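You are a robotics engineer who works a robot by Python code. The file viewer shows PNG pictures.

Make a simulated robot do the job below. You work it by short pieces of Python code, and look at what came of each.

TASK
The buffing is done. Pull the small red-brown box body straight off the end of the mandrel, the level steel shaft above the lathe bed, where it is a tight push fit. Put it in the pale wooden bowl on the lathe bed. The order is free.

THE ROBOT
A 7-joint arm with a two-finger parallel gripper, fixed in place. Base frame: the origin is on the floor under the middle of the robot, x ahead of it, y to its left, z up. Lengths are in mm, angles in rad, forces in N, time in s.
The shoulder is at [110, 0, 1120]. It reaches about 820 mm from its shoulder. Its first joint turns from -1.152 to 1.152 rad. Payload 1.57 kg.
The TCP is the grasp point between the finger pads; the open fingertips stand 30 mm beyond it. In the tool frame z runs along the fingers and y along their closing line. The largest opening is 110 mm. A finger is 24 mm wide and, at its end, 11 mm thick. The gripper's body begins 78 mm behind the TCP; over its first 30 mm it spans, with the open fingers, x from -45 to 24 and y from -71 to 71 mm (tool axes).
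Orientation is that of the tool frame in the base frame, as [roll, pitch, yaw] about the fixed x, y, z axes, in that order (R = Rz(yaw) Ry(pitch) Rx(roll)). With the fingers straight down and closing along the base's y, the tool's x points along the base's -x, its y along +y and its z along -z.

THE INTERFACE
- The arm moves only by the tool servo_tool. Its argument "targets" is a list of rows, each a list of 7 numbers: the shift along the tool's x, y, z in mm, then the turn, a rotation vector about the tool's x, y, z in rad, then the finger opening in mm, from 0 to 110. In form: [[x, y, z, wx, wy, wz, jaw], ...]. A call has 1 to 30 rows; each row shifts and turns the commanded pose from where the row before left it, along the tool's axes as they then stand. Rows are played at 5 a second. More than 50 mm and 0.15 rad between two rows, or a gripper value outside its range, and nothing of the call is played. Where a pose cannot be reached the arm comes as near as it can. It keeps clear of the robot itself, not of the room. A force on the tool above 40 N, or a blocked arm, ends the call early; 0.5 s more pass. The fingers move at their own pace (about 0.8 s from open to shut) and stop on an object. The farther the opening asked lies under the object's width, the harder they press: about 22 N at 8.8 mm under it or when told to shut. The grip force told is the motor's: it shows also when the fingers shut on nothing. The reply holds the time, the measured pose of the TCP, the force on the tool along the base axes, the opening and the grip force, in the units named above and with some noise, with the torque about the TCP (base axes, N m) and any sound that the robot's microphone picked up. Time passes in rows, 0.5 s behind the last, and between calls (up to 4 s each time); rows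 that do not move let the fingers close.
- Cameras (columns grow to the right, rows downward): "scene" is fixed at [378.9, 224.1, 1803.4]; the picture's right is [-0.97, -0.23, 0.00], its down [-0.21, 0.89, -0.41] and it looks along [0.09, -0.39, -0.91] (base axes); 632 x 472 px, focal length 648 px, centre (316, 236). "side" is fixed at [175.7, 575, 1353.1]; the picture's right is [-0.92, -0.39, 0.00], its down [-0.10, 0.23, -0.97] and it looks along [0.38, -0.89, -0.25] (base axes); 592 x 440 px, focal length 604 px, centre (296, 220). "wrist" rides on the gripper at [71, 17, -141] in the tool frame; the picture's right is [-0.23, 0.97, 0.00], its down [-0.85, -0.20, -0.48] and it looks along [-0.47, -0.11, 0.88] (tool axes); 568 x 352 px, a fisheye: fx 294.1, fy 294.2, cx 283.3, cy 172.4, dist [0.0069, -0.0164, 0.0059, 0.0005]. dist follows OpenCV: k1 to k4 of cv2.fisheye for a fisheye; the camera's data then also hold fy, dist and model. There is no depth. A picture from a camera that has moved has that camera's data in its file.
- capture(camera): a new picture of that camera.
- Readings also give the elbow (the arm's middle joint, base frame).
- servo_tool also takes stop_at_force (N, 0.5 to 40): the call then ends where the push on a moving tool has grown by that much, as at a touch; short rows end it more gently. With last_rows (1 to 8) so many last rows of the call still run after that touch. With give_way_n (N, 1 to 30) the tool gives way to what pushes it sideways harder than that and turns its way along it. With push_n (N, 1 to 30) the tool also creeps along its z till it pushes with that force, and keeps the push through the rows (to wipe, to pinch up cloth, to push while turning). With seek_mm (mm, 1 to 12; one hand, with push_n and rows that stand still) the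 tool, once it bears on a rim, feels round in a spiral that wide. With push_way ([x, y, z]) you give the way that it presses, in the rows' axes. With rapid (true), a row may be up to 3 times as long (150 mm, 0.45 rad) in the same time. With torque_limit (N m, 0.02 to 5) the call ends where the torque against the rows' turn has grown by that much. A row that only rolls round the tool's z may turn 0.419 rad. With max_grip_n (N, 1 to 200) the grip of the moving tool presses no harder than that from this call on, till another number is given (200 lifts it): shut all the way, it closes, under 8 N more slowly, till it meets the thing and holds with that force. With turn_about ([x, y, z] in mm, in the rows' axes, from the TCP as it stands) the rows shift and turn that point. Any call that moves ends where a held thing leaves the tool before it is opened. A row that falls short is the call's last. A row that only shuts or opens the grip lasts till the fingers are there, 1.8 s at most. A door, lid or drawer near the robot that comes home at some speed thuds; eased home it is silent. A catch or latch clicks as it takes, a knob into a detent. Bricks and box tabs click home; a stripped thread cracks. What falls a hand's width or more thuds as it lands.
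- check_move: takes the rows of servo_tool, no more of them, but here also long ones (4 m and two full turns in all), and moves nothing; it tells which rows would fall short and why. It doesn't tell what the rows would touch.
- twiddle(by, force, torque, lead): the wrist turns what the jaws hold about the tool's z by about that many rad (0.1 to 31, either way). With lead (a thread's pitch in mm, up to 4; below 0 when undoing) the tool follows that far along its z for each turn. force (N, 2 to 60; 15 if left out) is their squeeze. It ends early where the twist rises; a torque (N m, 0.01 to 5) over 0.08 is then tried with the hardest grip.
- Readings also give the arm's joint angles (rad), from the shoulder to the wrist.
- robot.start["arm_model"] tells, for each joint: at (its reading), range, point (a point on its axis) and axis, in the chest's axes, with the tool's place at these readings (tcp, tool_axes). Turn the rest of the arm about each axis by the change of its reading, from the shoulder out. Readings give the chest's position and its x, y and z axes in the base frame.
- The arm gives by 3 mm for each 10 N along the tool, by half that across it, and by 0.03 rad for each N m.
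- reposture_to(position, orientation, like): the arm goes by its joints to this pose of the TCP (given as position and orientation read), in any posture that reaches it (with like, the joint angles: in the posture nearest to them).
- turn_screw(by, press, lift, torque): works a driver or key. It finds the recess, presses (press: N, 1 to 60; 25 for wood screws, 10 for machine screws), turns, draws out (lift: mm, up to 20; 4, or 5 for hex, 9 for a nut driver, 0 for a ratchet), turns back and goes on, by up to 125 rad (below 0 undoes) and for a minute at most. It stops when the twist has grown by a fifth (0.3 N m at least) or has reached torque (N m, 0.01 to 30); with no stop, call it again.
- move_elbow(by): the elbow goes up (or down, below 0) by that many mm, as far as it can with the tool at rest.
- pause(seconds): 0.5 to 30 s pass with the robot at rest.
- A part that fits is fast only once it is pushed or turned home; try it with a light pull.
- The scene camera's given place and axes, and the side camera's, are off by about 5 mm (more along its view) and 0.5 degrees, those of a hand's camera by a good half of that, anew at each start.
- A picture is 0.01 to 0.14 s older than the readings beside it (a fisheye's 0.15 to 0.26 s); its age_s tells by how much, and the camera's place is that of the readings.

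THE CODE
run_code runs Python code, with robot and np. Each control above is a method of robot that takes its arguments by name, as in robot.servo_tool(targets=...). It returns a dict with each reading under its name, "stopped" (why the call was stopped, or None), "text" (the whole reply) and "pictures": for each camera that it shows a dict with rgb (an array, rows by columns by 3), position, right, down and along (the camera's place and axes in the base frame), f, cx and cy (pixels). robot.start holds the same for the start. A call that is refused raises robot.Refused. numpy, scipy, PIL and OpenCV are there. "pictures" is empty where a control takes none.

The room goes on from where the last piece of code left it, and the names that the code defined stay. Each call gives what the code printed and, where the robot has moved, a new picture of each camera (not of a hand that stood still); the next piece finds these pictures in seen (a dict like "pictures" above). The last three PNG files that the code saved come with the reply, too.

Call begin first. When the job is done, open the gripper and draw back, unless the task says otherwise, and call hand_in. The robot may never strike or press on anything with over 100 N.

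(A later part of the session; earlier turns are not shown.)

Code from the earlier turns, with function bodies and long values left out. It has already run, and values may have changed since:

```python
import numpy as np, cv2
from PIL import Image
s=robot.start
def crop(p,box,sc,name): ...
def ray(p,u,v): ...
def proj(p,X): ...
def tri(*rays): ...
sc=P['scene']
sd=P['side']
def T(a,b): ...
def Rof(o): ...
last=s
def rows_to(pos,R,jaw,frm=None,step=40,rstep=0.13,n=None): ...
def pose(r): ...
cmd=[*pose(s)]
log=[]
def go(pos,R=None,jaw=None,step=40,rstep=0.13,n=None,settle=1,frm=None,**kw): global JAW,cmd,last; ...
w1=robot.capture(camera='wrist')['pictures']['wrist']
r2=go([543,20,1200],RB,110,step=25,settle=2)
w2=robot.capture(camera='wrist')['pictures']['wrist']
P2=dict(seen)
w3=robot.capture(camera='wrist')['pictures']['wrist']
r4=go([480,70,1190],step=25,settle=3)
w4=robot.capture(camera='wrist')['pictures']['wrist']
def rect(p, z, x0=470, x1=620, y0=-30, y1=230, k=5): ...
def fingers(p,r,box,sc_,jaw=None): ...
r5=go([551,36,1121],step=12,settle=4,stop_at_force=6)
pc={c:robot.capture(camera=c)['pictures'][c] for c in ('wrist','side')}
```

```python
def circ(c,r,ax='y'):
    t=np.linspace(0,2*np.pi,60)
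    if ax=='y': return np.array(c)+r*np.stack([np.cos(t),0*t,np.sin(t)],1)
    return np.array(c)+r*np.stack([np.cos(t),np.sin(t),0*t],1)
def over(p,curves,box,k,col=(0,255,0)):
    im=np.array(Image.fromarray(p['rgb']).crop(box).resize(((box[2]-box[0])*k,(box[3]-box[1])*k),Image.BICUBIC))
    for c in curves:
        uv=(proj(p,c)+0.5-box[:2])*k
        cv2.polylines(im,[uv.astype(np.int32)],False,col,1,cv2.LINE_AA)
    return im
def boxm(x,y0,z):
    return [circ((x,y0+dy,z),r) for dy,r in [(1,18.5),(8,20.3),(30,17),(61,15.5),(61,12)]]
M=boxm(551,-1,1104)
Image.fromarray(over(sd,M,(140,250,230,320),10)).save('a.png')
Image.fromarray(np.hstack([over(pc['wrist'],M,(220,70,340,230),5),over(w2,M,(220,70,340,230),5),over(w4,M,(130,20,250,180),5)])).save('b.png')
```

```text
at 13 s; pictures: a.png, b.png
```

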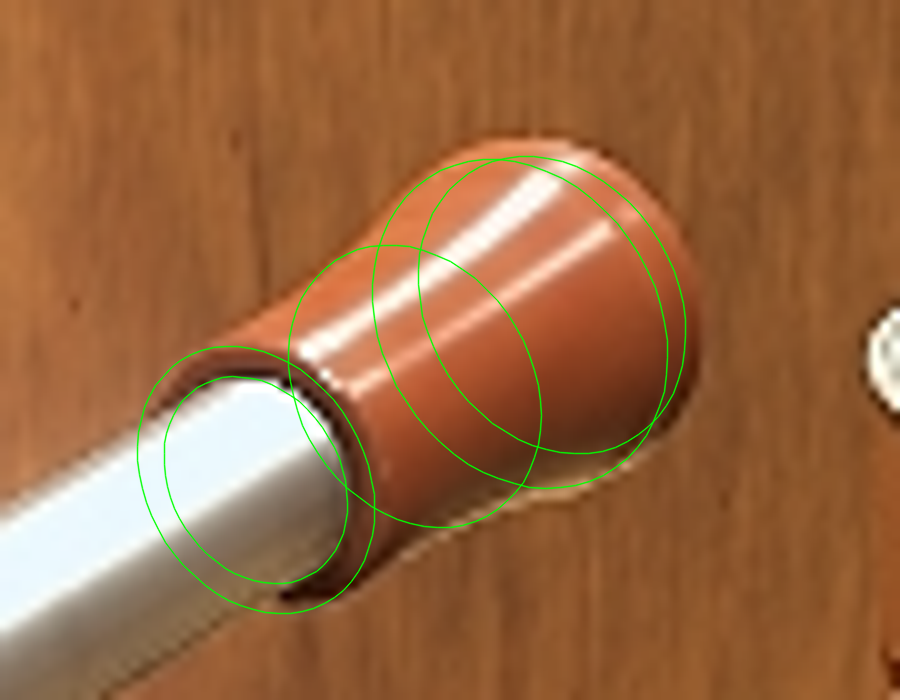

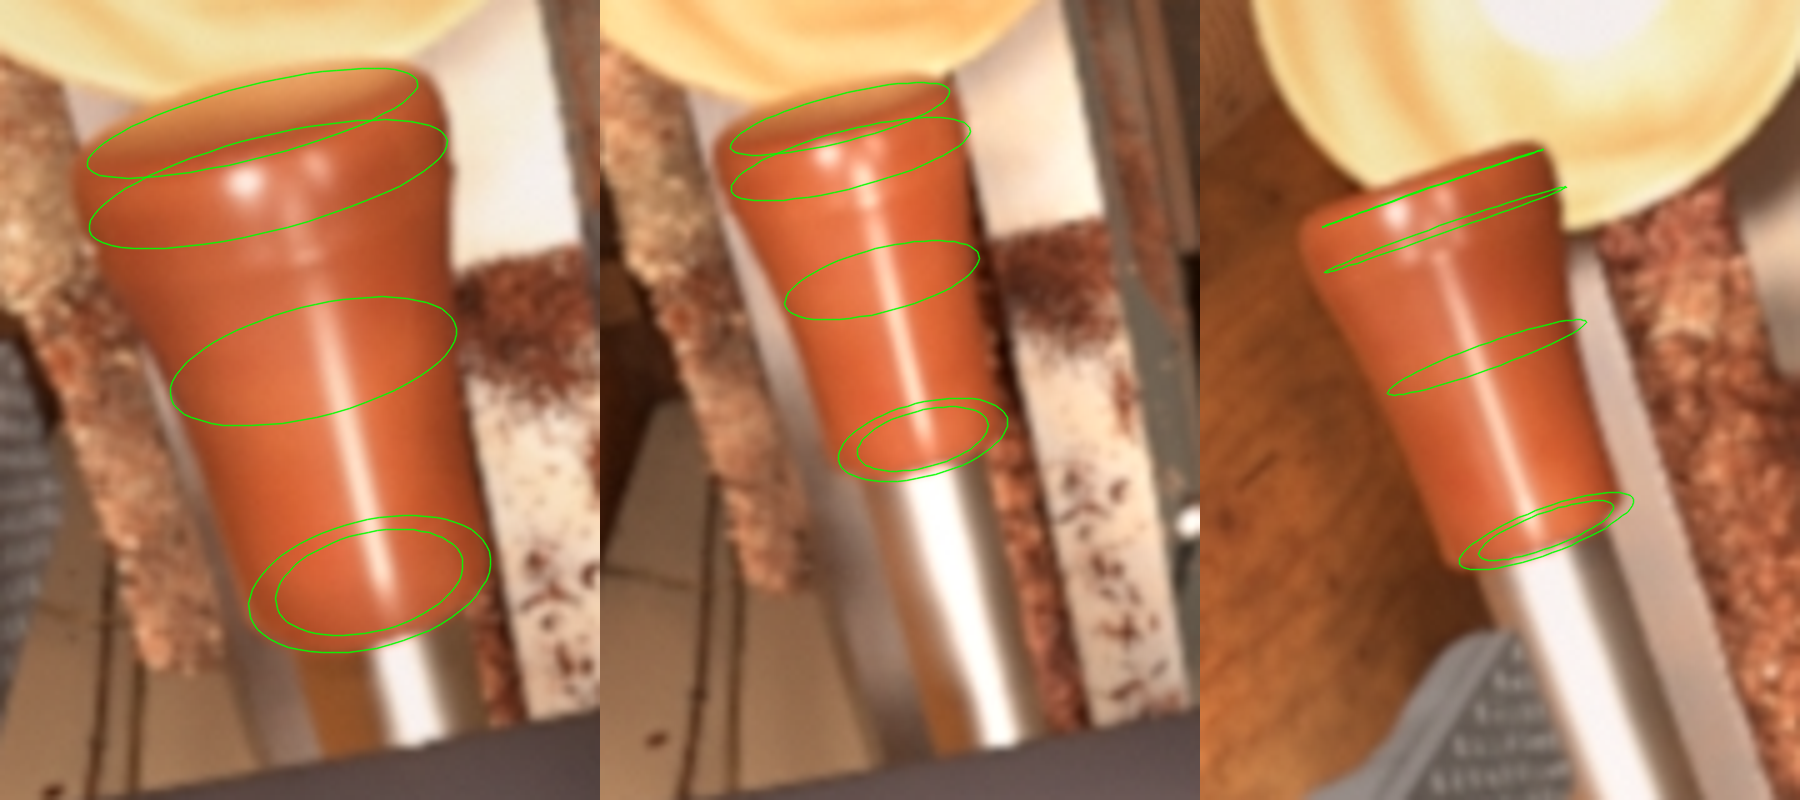

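```python
go([551.3,36,1119.5],jaw=46,n=2,settle=4)
f0=robot.pause(seconds=1); print(f0['text'])
JAW=0
r=robot.servo_tool(targets=[[0,0,0,0,0,0,0]]*10,max_grip_n=7); print(r['text'])
r=robot.pause(seconds=1); print(r['text'])
```

```text
time_s: 14.3
position: [552.6, 35.8, 1120.1]
orientation: [3.141, 0.002, -1.57]
ft_force: [0.1, 0.4, 0.2]
mean force: [0.05, -0.13, 0.06]
torque: [0.01, 0.0, -0.02]
opening: 46.3
gripper_force: 0.1
joint angles: [-0.098, 0.545, 0.152, 1.29, -0.079, 1.314, -1.325]
elbow: [305.3, 24.3, 1396.5]
joints allow a turn about the tool's z of: [4.887, -2.443]
chest position: [109.8, -1.4, 1119.9]
chest axes: [[1.0, 0.0, 0.0], [0.0, 1.0, 0.0], [0.0, 0.0, 1.0]]
time_s: 15.3
position: [552.6, 35.9, 1120.1]
orientation: [3.141, 0.002, -1.57]
ft_force: [0.0, 0.0, -0.2]
mean force: [0.2, 0.0, 0.15]
torque: [-0.03, -0.03, 0.01]
opening: 46.3
gripper_force: 0.1
joint angles: [-0.098, 0.545, 0.152, 1.29, -0.079, 1.314, -1.325]
elbow: [305.3, 24.3, 1396.5]
chest position: [109.8, -1.4, 1119.9]
chest axes: [[1.0, 0.0, 0.0], [0.0, 1.0, 0.0], [0.0, 0.0, 1.0]]
time_s: 18.5
position: [552.5, 36.9, 1119.9]
orientation: [3.134, 0.003, -1.574]
ft_force: [-6.5, 2.2, 1.2]
mean force: [-4.82, 0.87, 0.54]
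torque: [0.02, 0.13, -0.03]
opening: 35.9
gripper_force: 5.3
joint angles: [-0.096, 0.543, 0.152, 1.295, -0.075, 1.316, -1.323]
elbow: [308.1, 26.1, 1392.1]
joints allow a turn about the tool's z of: [4.887, -2.443]
chest position: [109.6, -1.4, 1119.9]
chest axes: [[1.0, 0.0, 0.0002], [0.0, 1.0, 0.0], [-0.0002, 0.0, 1.0]]
time_s: 19.5
position: [552.5, 36.9, 1119.9]
orientation: [3.134, 0.003, -1.574]
ft_force: [-6.9, 1.0, 0.5]
mean force: [-6.37, 0.89, 0.64]
torque: [0.02, 0.1, -0.03]
opening: 35.9
gripper_force: 6.2
joint angles: [-0.096, 0.543, 0.152, 1.295, -0.075, 1.316, -1.323]
elbow: [308.1, 26.1, 1392.1]
chest position: [109.6, -1.4, 1119.9]
chest axes: [[1.0, 0.0, 0.0002], [0.0, 1.0, 0.0], [-0.0002, 0.0, 1.0]]
at 20 s; pictures: scene, wrist, side
```

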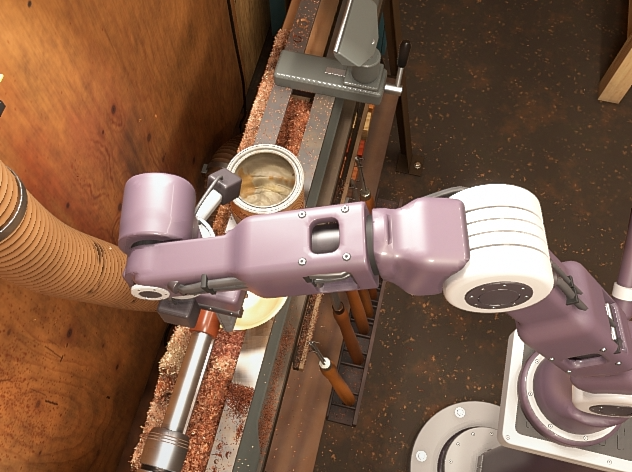

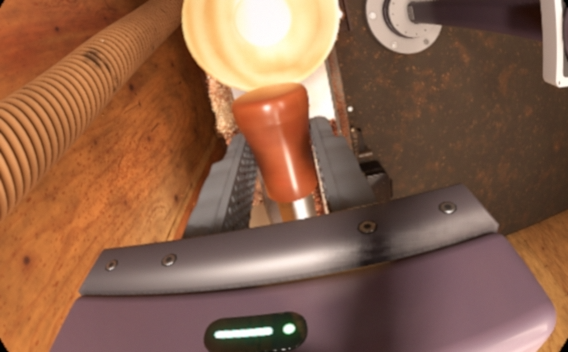

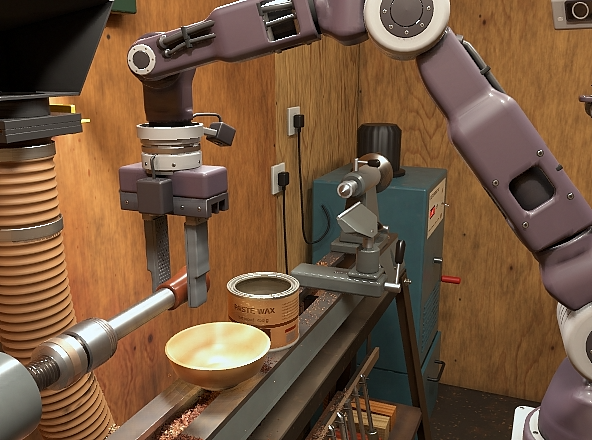

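```python
def brief(r):
    print(r['time_s'],'pos',r['position'],'ori',r['orientation'],'F',r.get('mean force',None),r['ft_force'],'T',r['torque'],'open',r['opening'],'grip',r['gripper_force'],'stop',r['stopped'],{k:v for k,v in r.items() if 'sound' in k or 'hear' in k})
def shift(d,n=1,settle=3,**kw):
    global cmd,last
    d=np.array(d,float)
    rows=[[*map(float,cmd[1].T@d/n),0,0,0,JAW]]*n+[[0,0,0,0,0,0,JAW]]*settle
    r=robot.servo_tool(targets=rows,**kw); last=r; log.append(r)
    cmd=[cmd[0]+d,cmd[1]] if not r['stopped'] else [*pose(r)]
    brief(r); return r
r=shift([-1.5,0,0],settle=5)
r=shift([0,0,0],settle=8,max_grip_n=200)
r=robot.pause(seconds=1); brief(r)
```

```text
20.8 pos [552.3, 36.9, 1119.9] ori [3.139, 0.005, -1.574] F [-0.48, 2.68, 0.79] [-0.5, 2.8, 1.4] T [0.06, 0.04, -0.07] open 35.9 grip 6.1 stop None {}
22.7 pos [552.2, 36.8, 1119.9] ori [3.138, 0.005, -1.568] F [-0.6, 2.93, 0.36] [-1.3, 3.6, 0.6] T [0.05, -0.02, 0.01] open 35.2 grip 20.3 stop None {}
23.7 pos [552.2, 36.8, 1119.9] ori [3.138, 0.006, -1.568] F [-0.91, 3.11, -0.05] [-1.1, 2.6, 0.3] T [0.02, 0.03, -0.04] open 35.2 grip 20.5 stop None {}
at 24 s; pictures: scene, wrist, side
```

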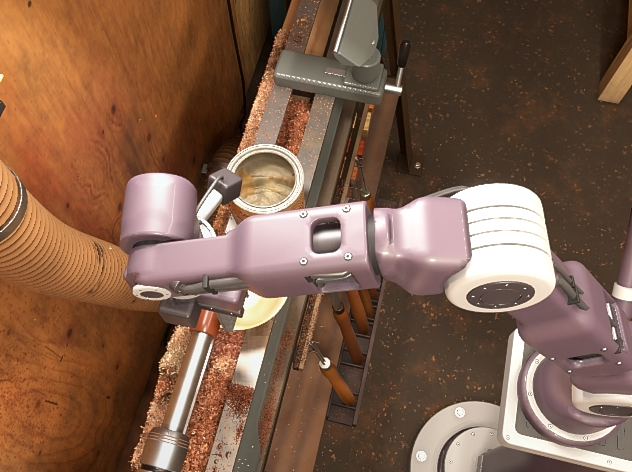

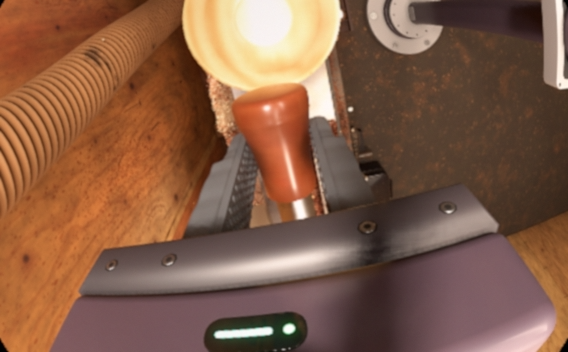

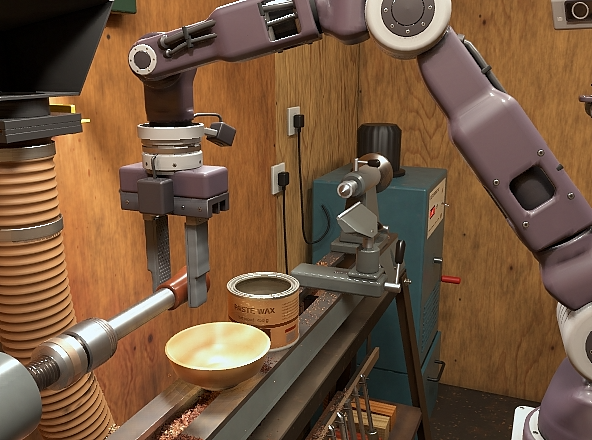

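```python
wg=seen['wrist']
for i in range(6):
    r=shift([0,-1.5,0],n=2,settle=2)
    if r['stopped'] or r['ft_force'][1]>32: break
print(r['text'])
```

```text
24.6 pos [552.2, 36.8, 1119.9] ori [3.14, 0.005, -1.568] F [2.72, 3.37, 0.43] [3.2, 3.1, 0.1] T [0.04, 0.0, -0.03] open 35.2 grip 21.0 stop None {}
25.5 pos [552.2, 36.7, 1119.9] ori [3.139, 0.008, -1.567] F [1.11, 8.72, 0.69] [1.1, 8.6, 0.5] T [0.09, 0.0, -0.04] open 35.2 grip 20.7 stop None {}
26.4 pos [552.2, 36.7, 1119.9] ori [3.139, 0.01, -1.567] F [0.26, 10.59, 0.51] [0.7, 10.7, 0.7] T [0.17, -0.01, -0.01] open 35.2 grip 21.0 stop None {}
27.3 pos [552.1, 36.6, 1120.0] ori [-3.14, 0.012, -1.567] F [3.18, 13.42, 0.25] [2.8, 13.9, 1.1] T [0.18, -0.02, -0.08] open 35.2 grip 20.9 stop None {}
28.2 pos [552.1, 36.5, 1120.0] ori [3.142, 0.015, -1.565] F [1.19, 17.46, 0.7] [1.5, 17.4, 0.2] T [0.26, -0.04, -0.06] open 35.2 grip 21.5 stop None {}
29.1 pos [549.8, 35.6, 1121.5] ori [3.139, 0.019, -1.565] F [0.24, 20.57, 3.35] [-0.7, 20.4, 3.5] T [0.31, -0.03, 0.0] open 35.7 grip 21.3 stop None {}
time_s: 29.1
position: [549.8, 35.6, 1121.5]
orientation: [3.139, 0.019, -1.565]
ft_force: [-0.7, 20.4, 3.5]
mean force: [0.24, 20.57, 3.35]
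torque: [0.31, -0.03, 0.0]
opening: 35.7
gripper_force: 21.3
joint angles: [-0.08, 0.536, 0.157, 1.304, -0.063, 1.304, -1.346]
elbow: [305.2, 20.7, 1395.2]
joints allow a turn about the tool's z of: [4.887, -2.443]
chest position: [109.8, -0.9, 1119.9]
chest axes: [[1.0, 0.0, 0.0], [0.0, 1.0, -0.0005], [0.0, 0.0005, 1.0]]
at 29 s; pictures: scene, wrist, side
```

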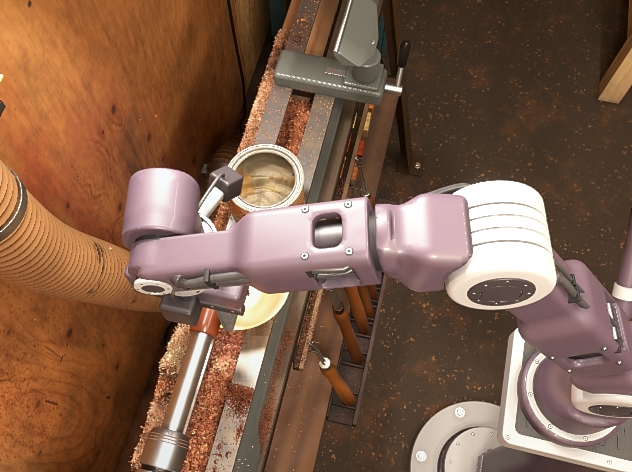

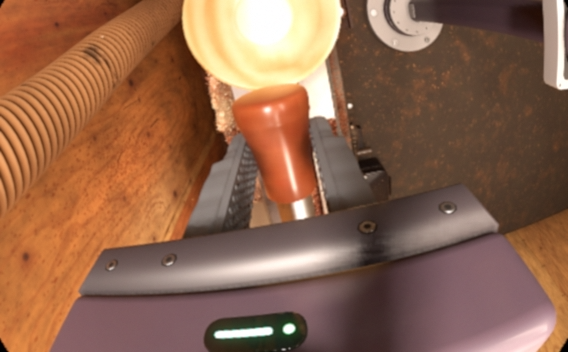

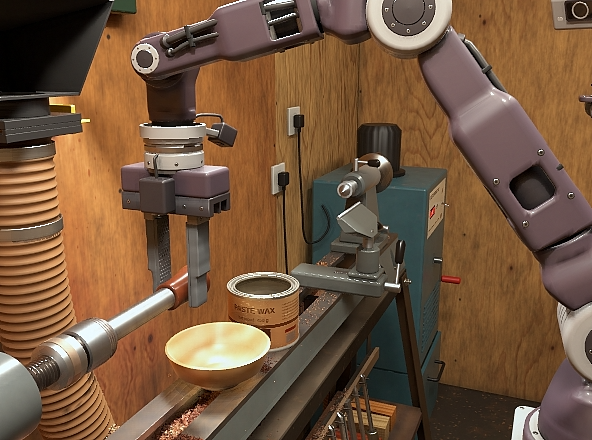

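```python
a=over(wg,[],(200,70,380,240),4);b=over(seen['wrist'],[],(200,70,380,240),4)
Image.fromarray(np.hstack([a,b])).save('a.png')
a=over(sd,[],(130,240,230,330),8);b=over(seen['side'],[],(130,240,230,330),8)
Image.fromarray(np.hstack([a,b])).save('b.png')
a=over(sc,[],(170,290,250,380),8);b=over(seen['scene'],[],(170,290,250,380),8)
Image.fromarray(np.hstack([a,b])).save('c.png')
for r in log[-7:]: print(r['joint angles'])
```

```text
[-0.094, 0.538, 0.152, 1.302, -0.075, 1.309, -1.328]
[-0.094, 0.536, 0.152, 1.306, -0.075, 1.306, -1.328]
[-0.091, 0.536, 0.154, 1.304, -0.072, 1.306, -1.332]
[-0.089, 0.536, 0.154, 1.304, -0.07, 1.306, -1.333]
[-0.087, 0.536, 0.155, 1.306, -0.068, 1.304, -1.337]
[-0.084, 0.536, 0.157, 1.306, -0.065, 1.304, -1.34]
[-0.08, 0.536, 0.157, 1.304, -0.063, 1.304, -1.346]
at 29 s; pictures: a.png, b.png, c.png
```

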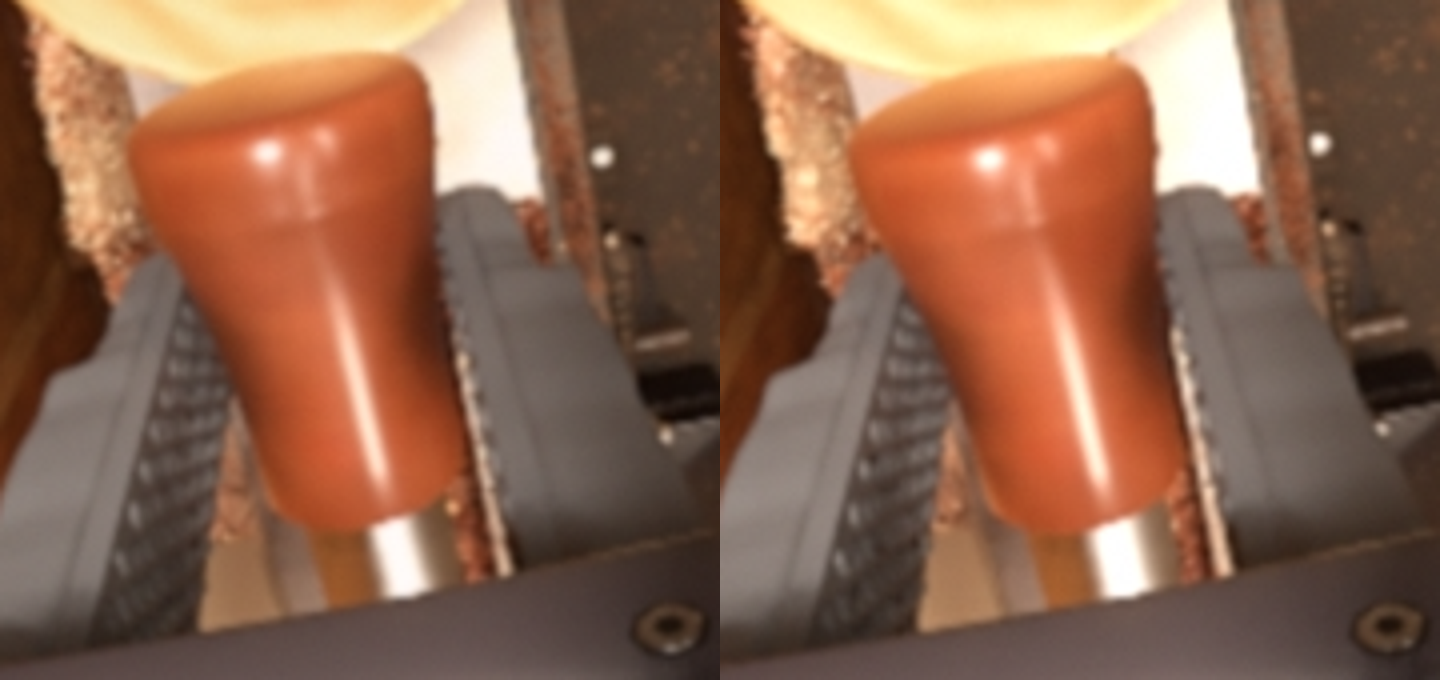

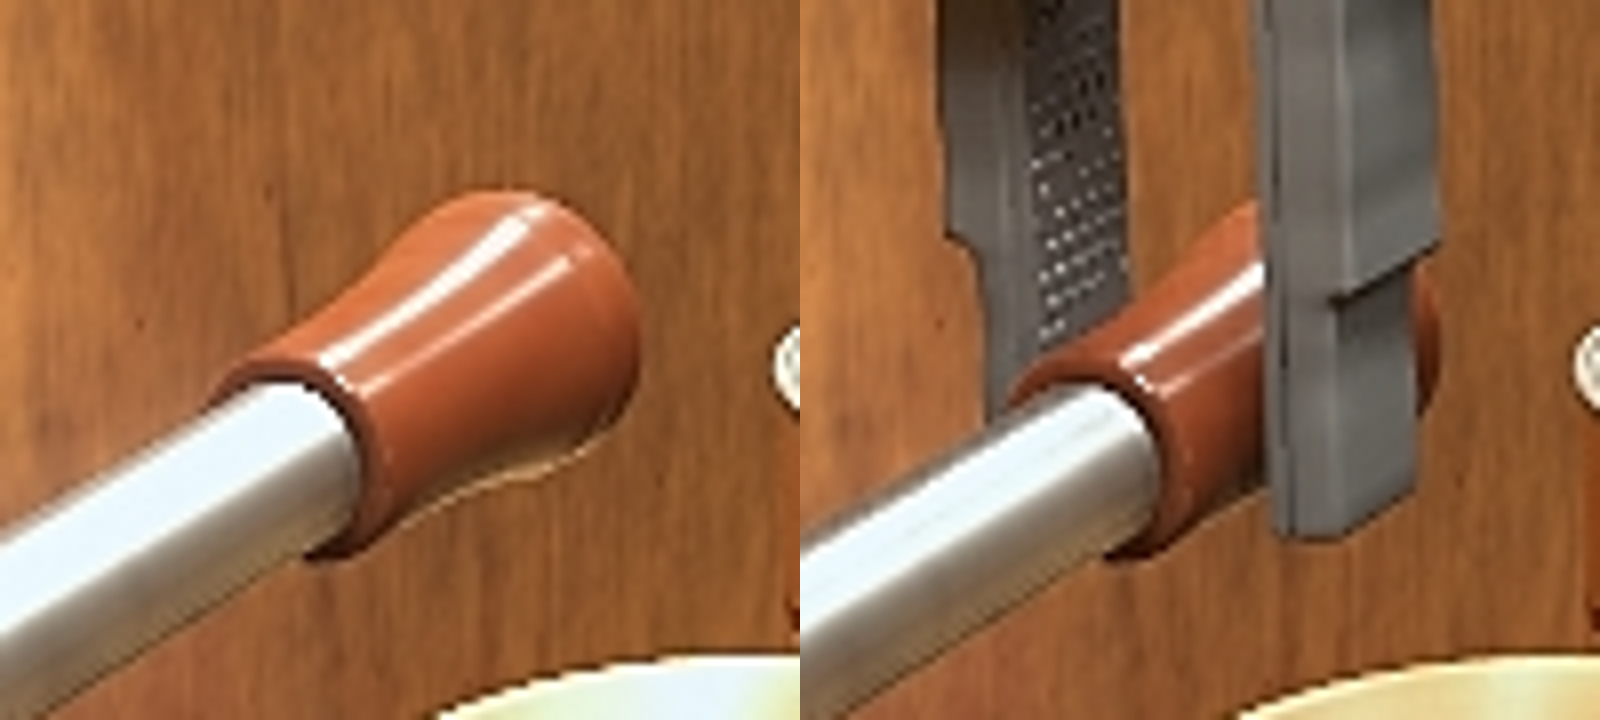

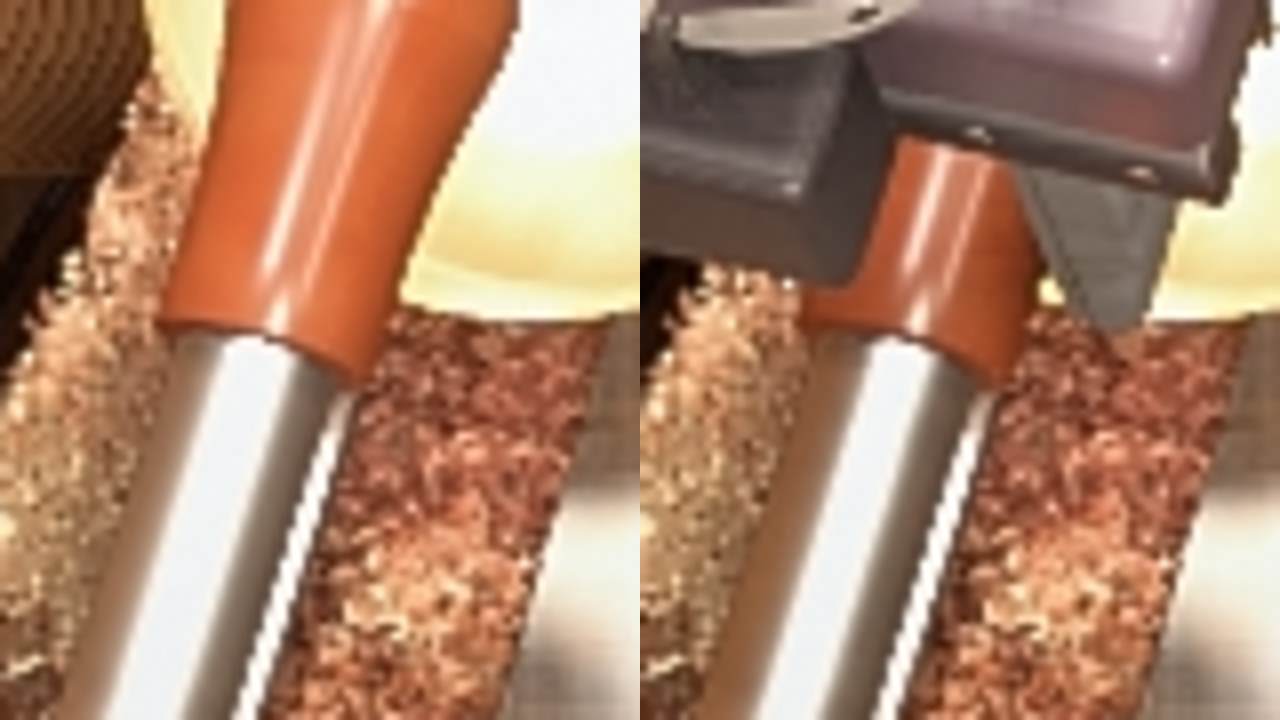

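```python
for i in range(6):
    r=shift([0,-1.5,0],n=2,settle=2)
    if r['stopped'] or r['ft_force'][1]>33 or r['opening']>38: break
print(cmd[0])
a=over(wg,[],(200,70,380,240),4);b=over(robot.capture(camera='wrist')['pictures']['wrist'],[],(200,70,380,240),4)
Image.fromarray(np.hstack([a,b])).save('a.png')
a=over(sd,[],(130,240,230,330),8);b=over(robot.capture(camera='side')['pictures']['side'],[],(130,240,230,330),8)
Image.fromarray(np.hstack([a,b])).save('b.png')
```

```text
30.0 pos [549.9, 32.6, 1120.5] ori [3.139, 0.021, -1.565] F [-0.09, 21.47, 0.31] [-0.2, 22.3, 0.3] T [0.35, 0.0, -0.01] open 35.9 grip 21.9 stop None {}
30.9 pos [550.7, 30.4, 1119.9] ori [3.137, 0.021, -1.565] F [-1.46, 21.4, 0.27] [-1.6, 22.0, 0.9] T [0.35, 0.03, -0.05] open 36.3 grip 21.9 stop None {}
31.8 pos [550.6, 29.5, 1121.5] ori [3.139, 0.021, -1.563] F [-0.35, 21.57, 0.53] [0.3, 21.3, 0.4] T [0.32, 0.03, -0.04] open 36.6 grip 21.8 stop None {}
32.7 pos [550.2, 29.1, 1120.7] ori [3.139, 0.021, -1.563] F [-0.59, 22.12, 0.26] [-1.5, 22.4, 0.9] T [0.34, 0.02, -0.03] open 37.4 grip 22.0 stop None {}
33.6 pos [550.1, 27.4, 1119.8] ori [3.139, 0.021, -1.563] F [-0.49, 21.66, 0.76] [0.1, 22.1, 0.8] T [0.34, 0.0, -0.02] open 38.0 grip 22.0 stop None {}
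34.5 pos [550.2, 27.2, 1119.8] ori [3.139, 0.023, -1.562] F [-0.11, 23.94, 1.25] [0.1, 23.1, 1.7] T [0.3, 0.03, -0.03] open 38.0 grip 22.6 stop None {}
[ 549.8   18.  1119.5]
at 35 s; pictures: scene, wrist, side, a.png, b.png
```

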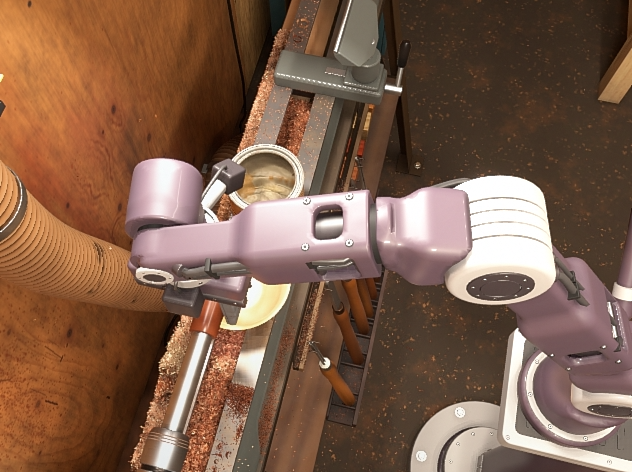

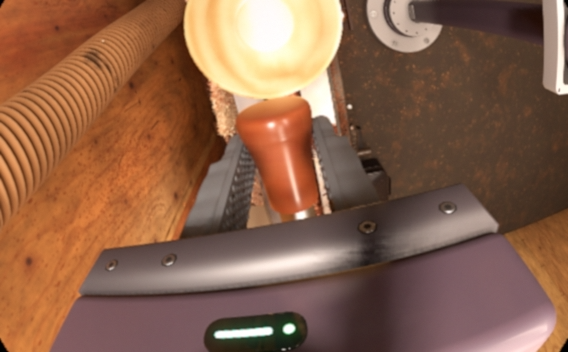

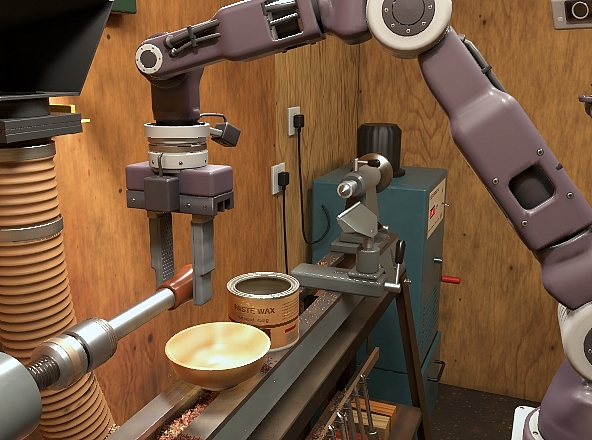

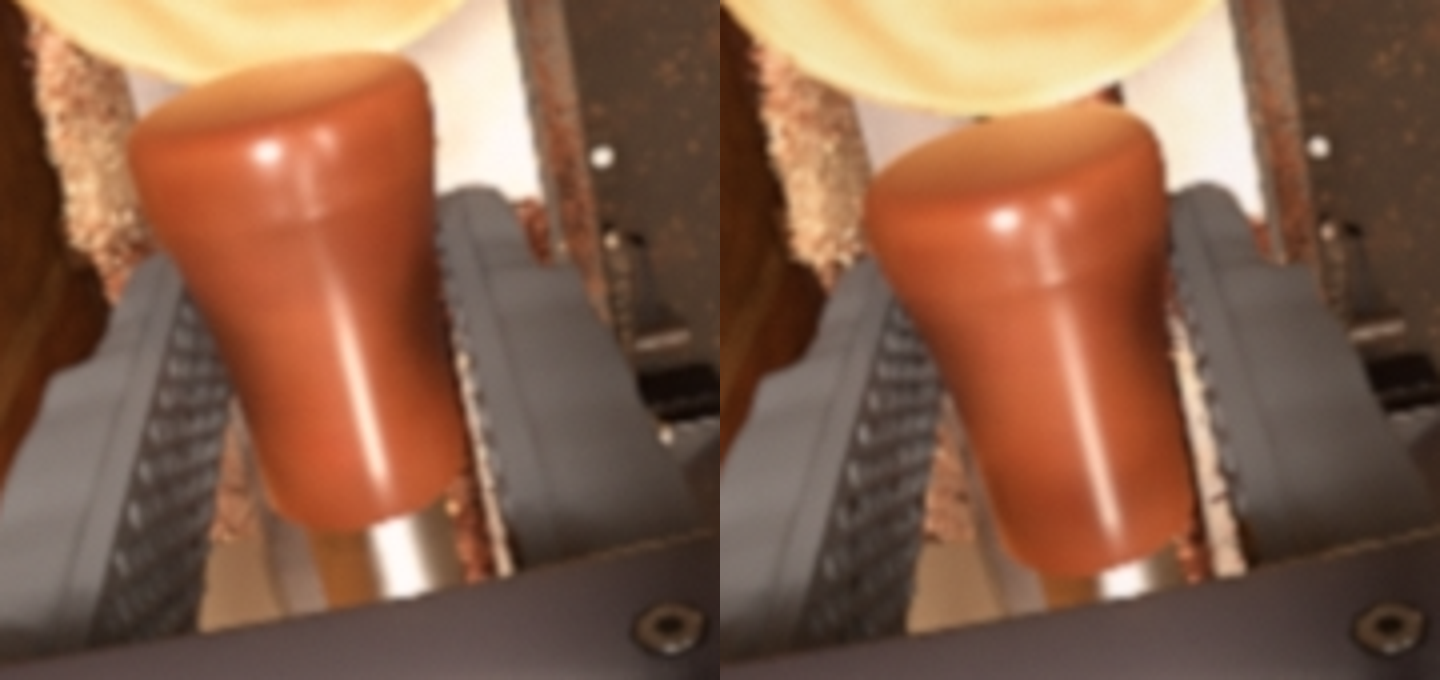

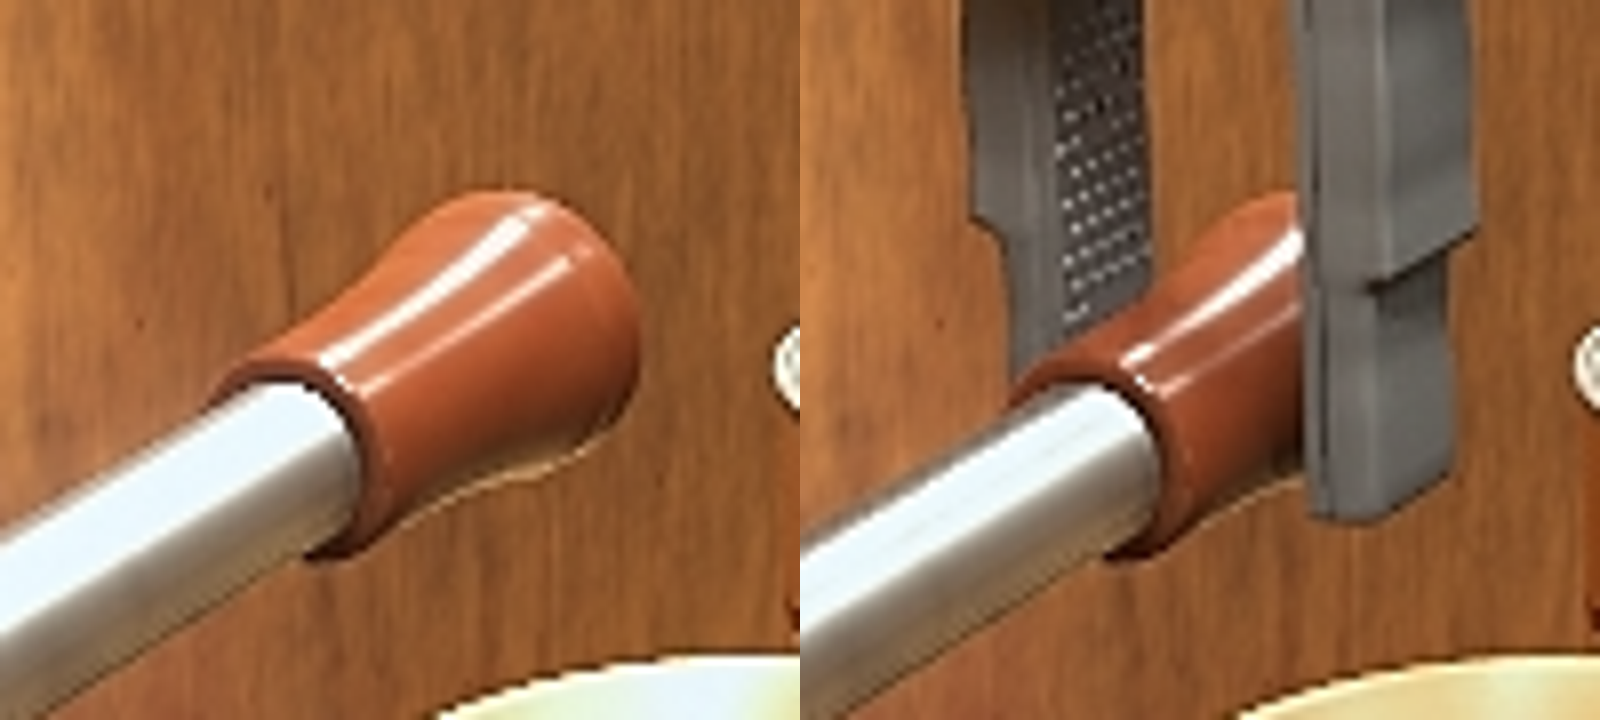

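```python
for i in range(6):
    r=shift([0,-1.0,0],n=1,settle=2)
    if r['stopped'] or r['ft_force'][1]>34 or r['opening']>39.8 or r['mean force'][1]<18: break
print(cmd[0])
a=over(wg,[],(200,70,380,240),4);b=over(robot.capture(camera='wrist')['pictures']['wrist'],[],(200,70,380,240),4)
Image.fromarray(np.hstack([a,b])).save('a.png')
a=over(sd,[],(130,240,230,330),8);b=over(robot.capture(camera='side')['pictures']['side'],[],(130,240,230,330),8)
Image.fromarray(np.hstack([a,b])).save('b.png')
```

```text
35.2 pos [549.2, 15.6, 1119.9] ori [3.139, 0.001, -1.569] F [0.4, -0.16, 0.49] [0.4, -0.6, 0.3] T [0.02, 0.0, -0.01] open 38.0 grip 21.7 stop None {'heard': 'pop'}
[ 549.8   17.  1119.5]
at 35 s; pictures: scene, wrist, side, a.png, b.png
```

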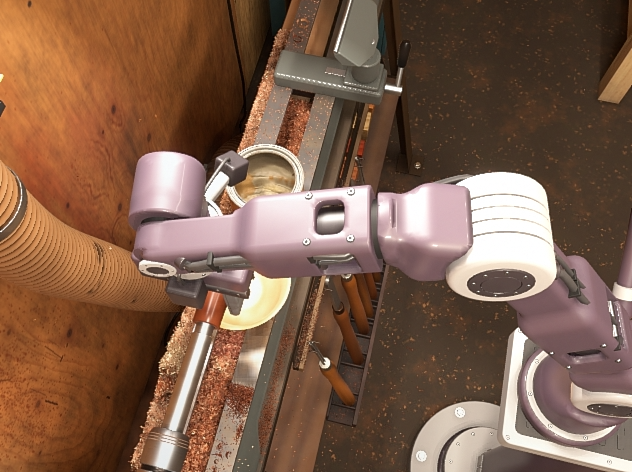

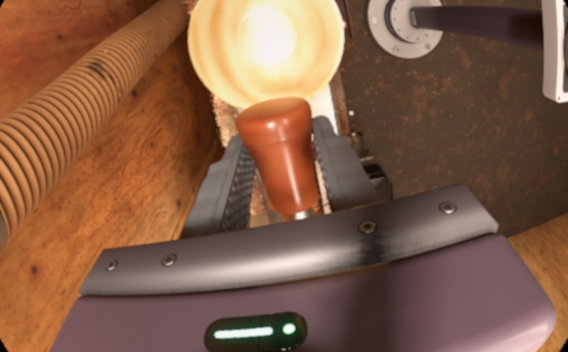

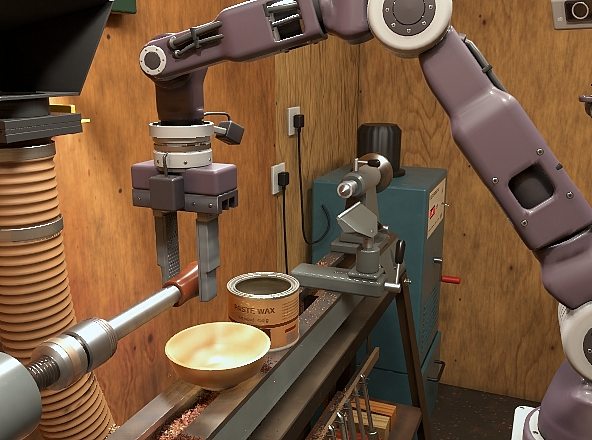

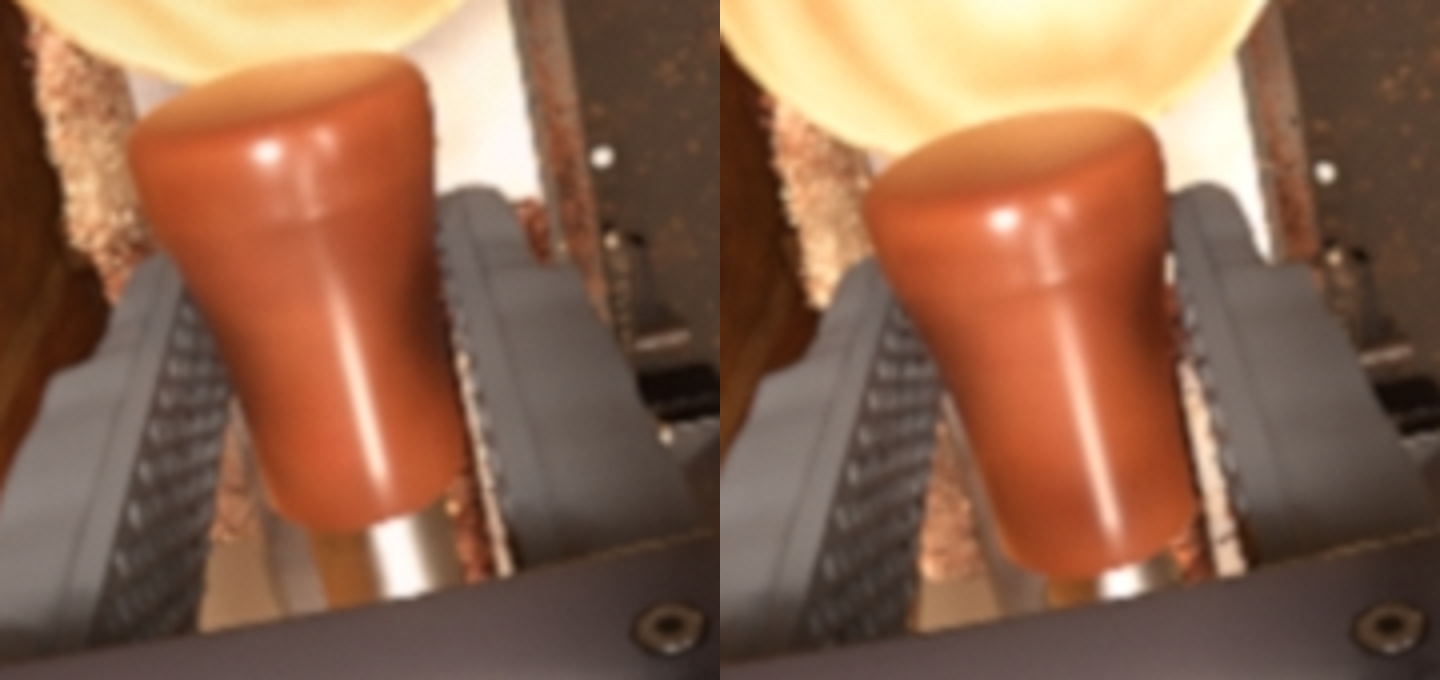

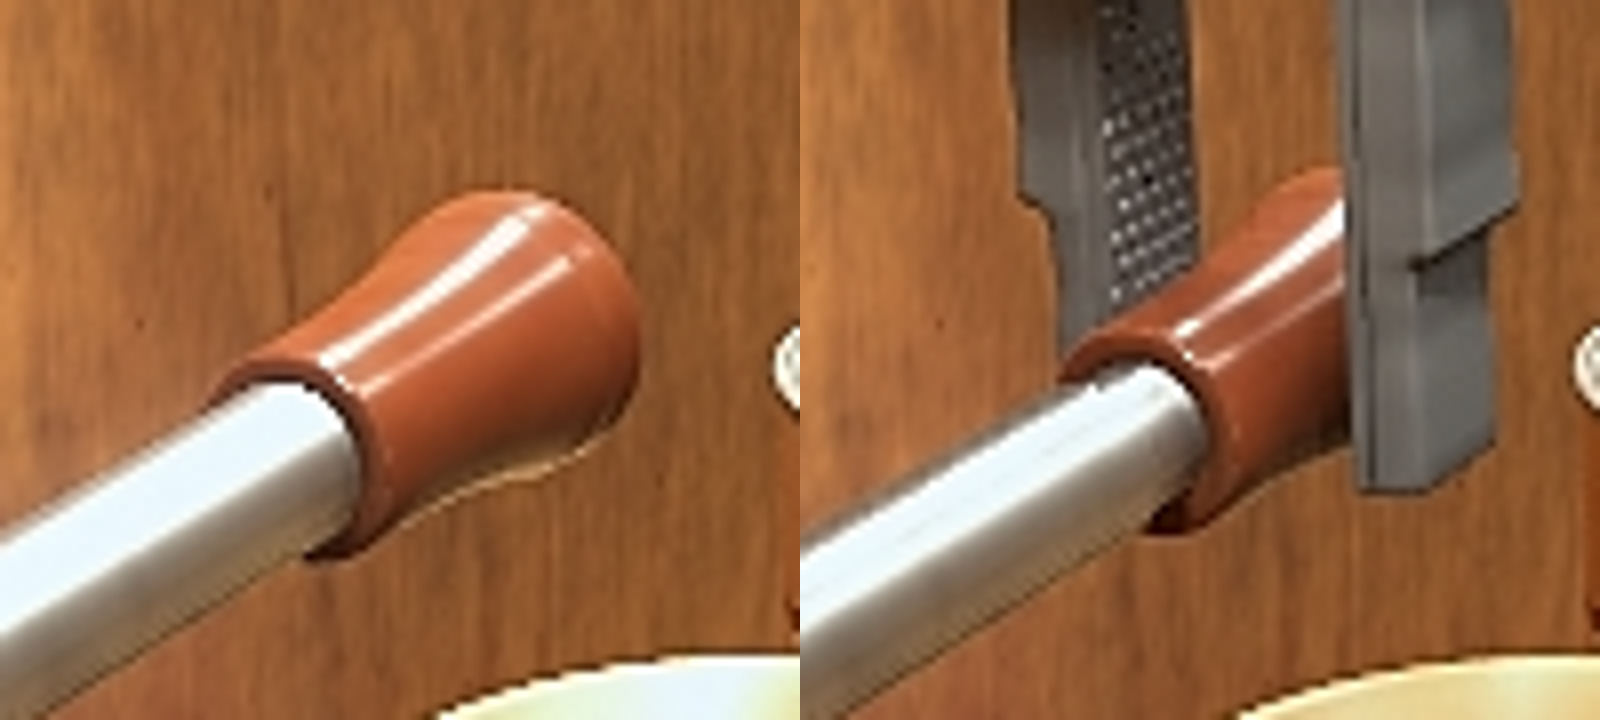

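```python
for i in range(5):
    r=shift([0,-9.0,0],n=4,settle=2,stop_at_force=10)
    if r['stopped'] or np.linalg.norm(r['mean force'])>8: break
print(cmd[0])
a=over(wg,[],(200,70,380,240),4);b=over(robot.capture(camera='wrist')['pictures']['wrist'],[],(200,70,380,240),4)
Image.fromarray(np.hstack([a,b])).save('a.png')
sd2=robot.capture(camera='side')['pictures']['side']
Image.fromarray(over(sd2,[],(120,130,320,400),4)).save('b.png')
```

```text
36.6 pos [549.7, 6.5, 1120.6] ori [3.141, 0.004, -1.567] F [-0.93, 0.21, 0.22] [-1.0, 0.2, 0.1] T [0.03, 0.0, 0.02] open 38.0 grip 22.0 stop None {}
38.0 pos [549.9, -0.6, 1120.1] ori [3.139, 0.004, -1.57] F [1.91, 0.78, -0.21] [2.1, 0.2, 0.9] T [0.03, -0.02, -0.02] open 38.0 grip 22.4 stop None {}
39.4 pos [548.4, -11.0, 1119.3] ori [3.139, 0.002, -1.568] F [0.04, -0.59, -0.15] [-0.3, -0.2, -0.2] T [0.02, -0.02, 0.03] open 38.0 grip 22.0 stop None {}
40.8 pos [549.5, -20.4, 1120.1] ori [3.139, 0.004, -1.568] F [0.1, 0.03, 0.2] [-0.2, 0.8, 0.6] T [0.01, -0.01, 0.01] open 38.0 grip 21.9 stop None {}
42.2 pos [549.4, -28.0, 1119.2] ori [3.139, 0.002, -1.568] F [0.26, -0.34, -0.05] [0.4, -0.1, 0.3] T [-0.02, -0.01, -0.03] open 38.0 grip 21.7 stop None {}
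[ 549.8  -28.  1119.5]
at 42 s; pictures: scene, wrist, side, a.png, b.png
```

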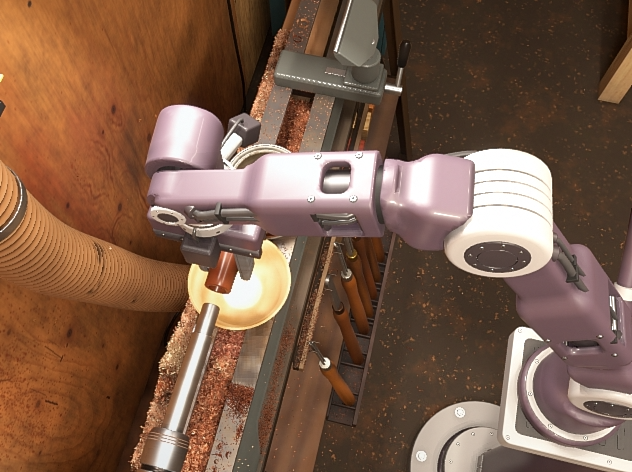

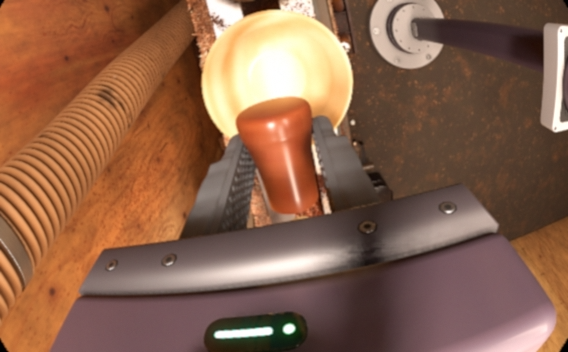

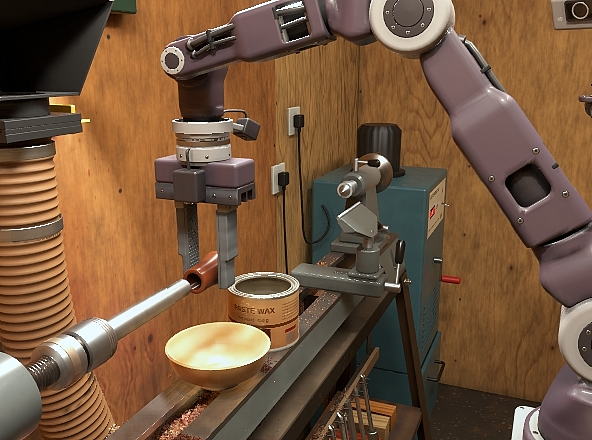

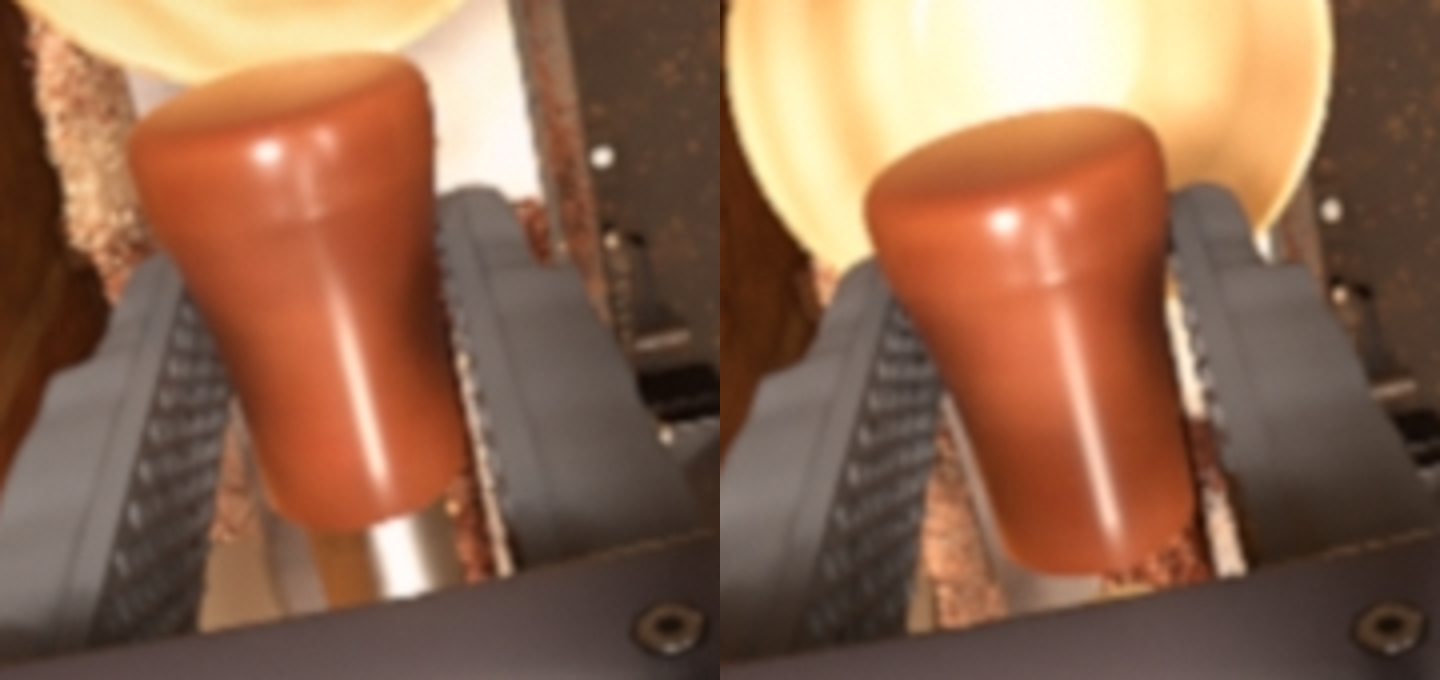

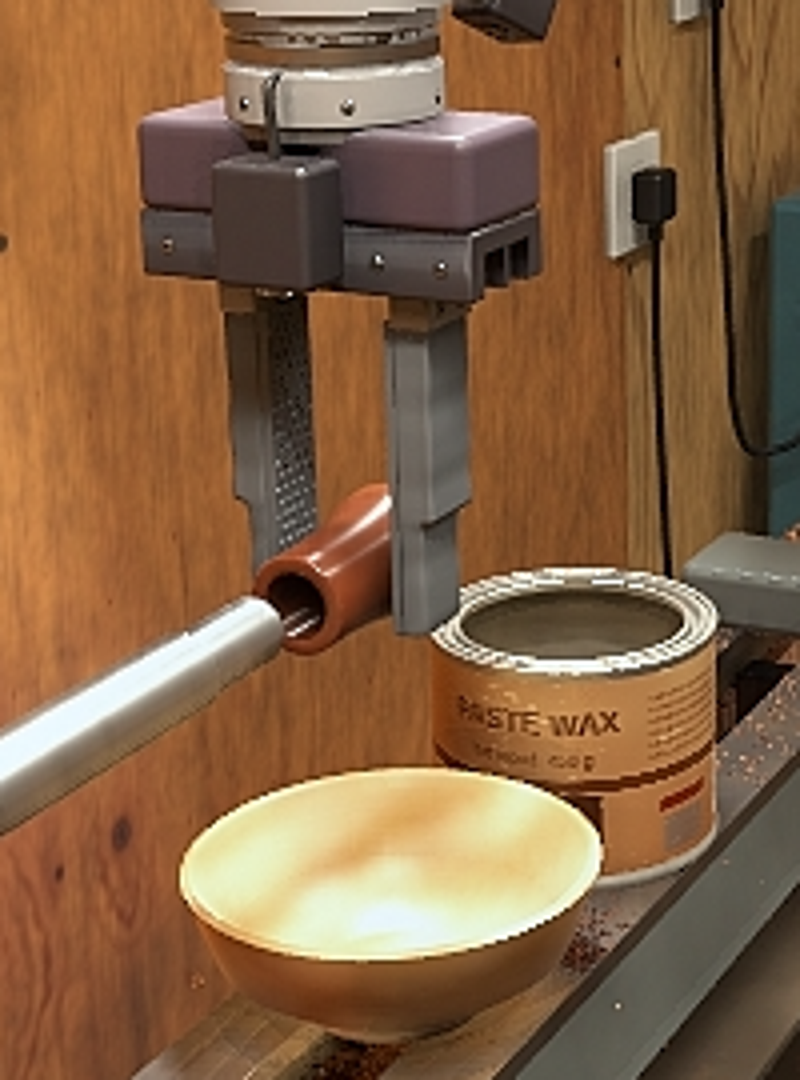

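```python
def onz(p,u,v,z):
    o,d=ray(p,u,v); return o+d*(z-o[2])/d[2]
def onx(p,u,v,x):
    o,d=ray(p,u,v); return o+d*(x-o[0])/d[0]
print('tip scene',onz(seen['scene'],211,305,1105)+[6,-6,0],'side',onx(sd2,120+262/4,130+625/4,550))
w6=seen['wrist']
def bowl(x,y,z,r,zb,rb): return [circ((x,y,z),r,'z'),circ((x,y,zb),rb,'z')]
B=bowl(550,-42,1002,68,962,26)
Image.fromarray(np.hstack([over(w6,B,(180,0,380,150),4),over(w1,B,(130,0,330,150),4)])).save('a.png')
Image.fromarray(over(sd2,B+[circ((550,27,1105),11)],(140,260,300,400),6)).save('b.png')
```

```text
tip scene [ 551.718   26.431 1105.   ] side [ 550.      20.944 1103.716]
at 42 s; pictures: a.png, b.png
```

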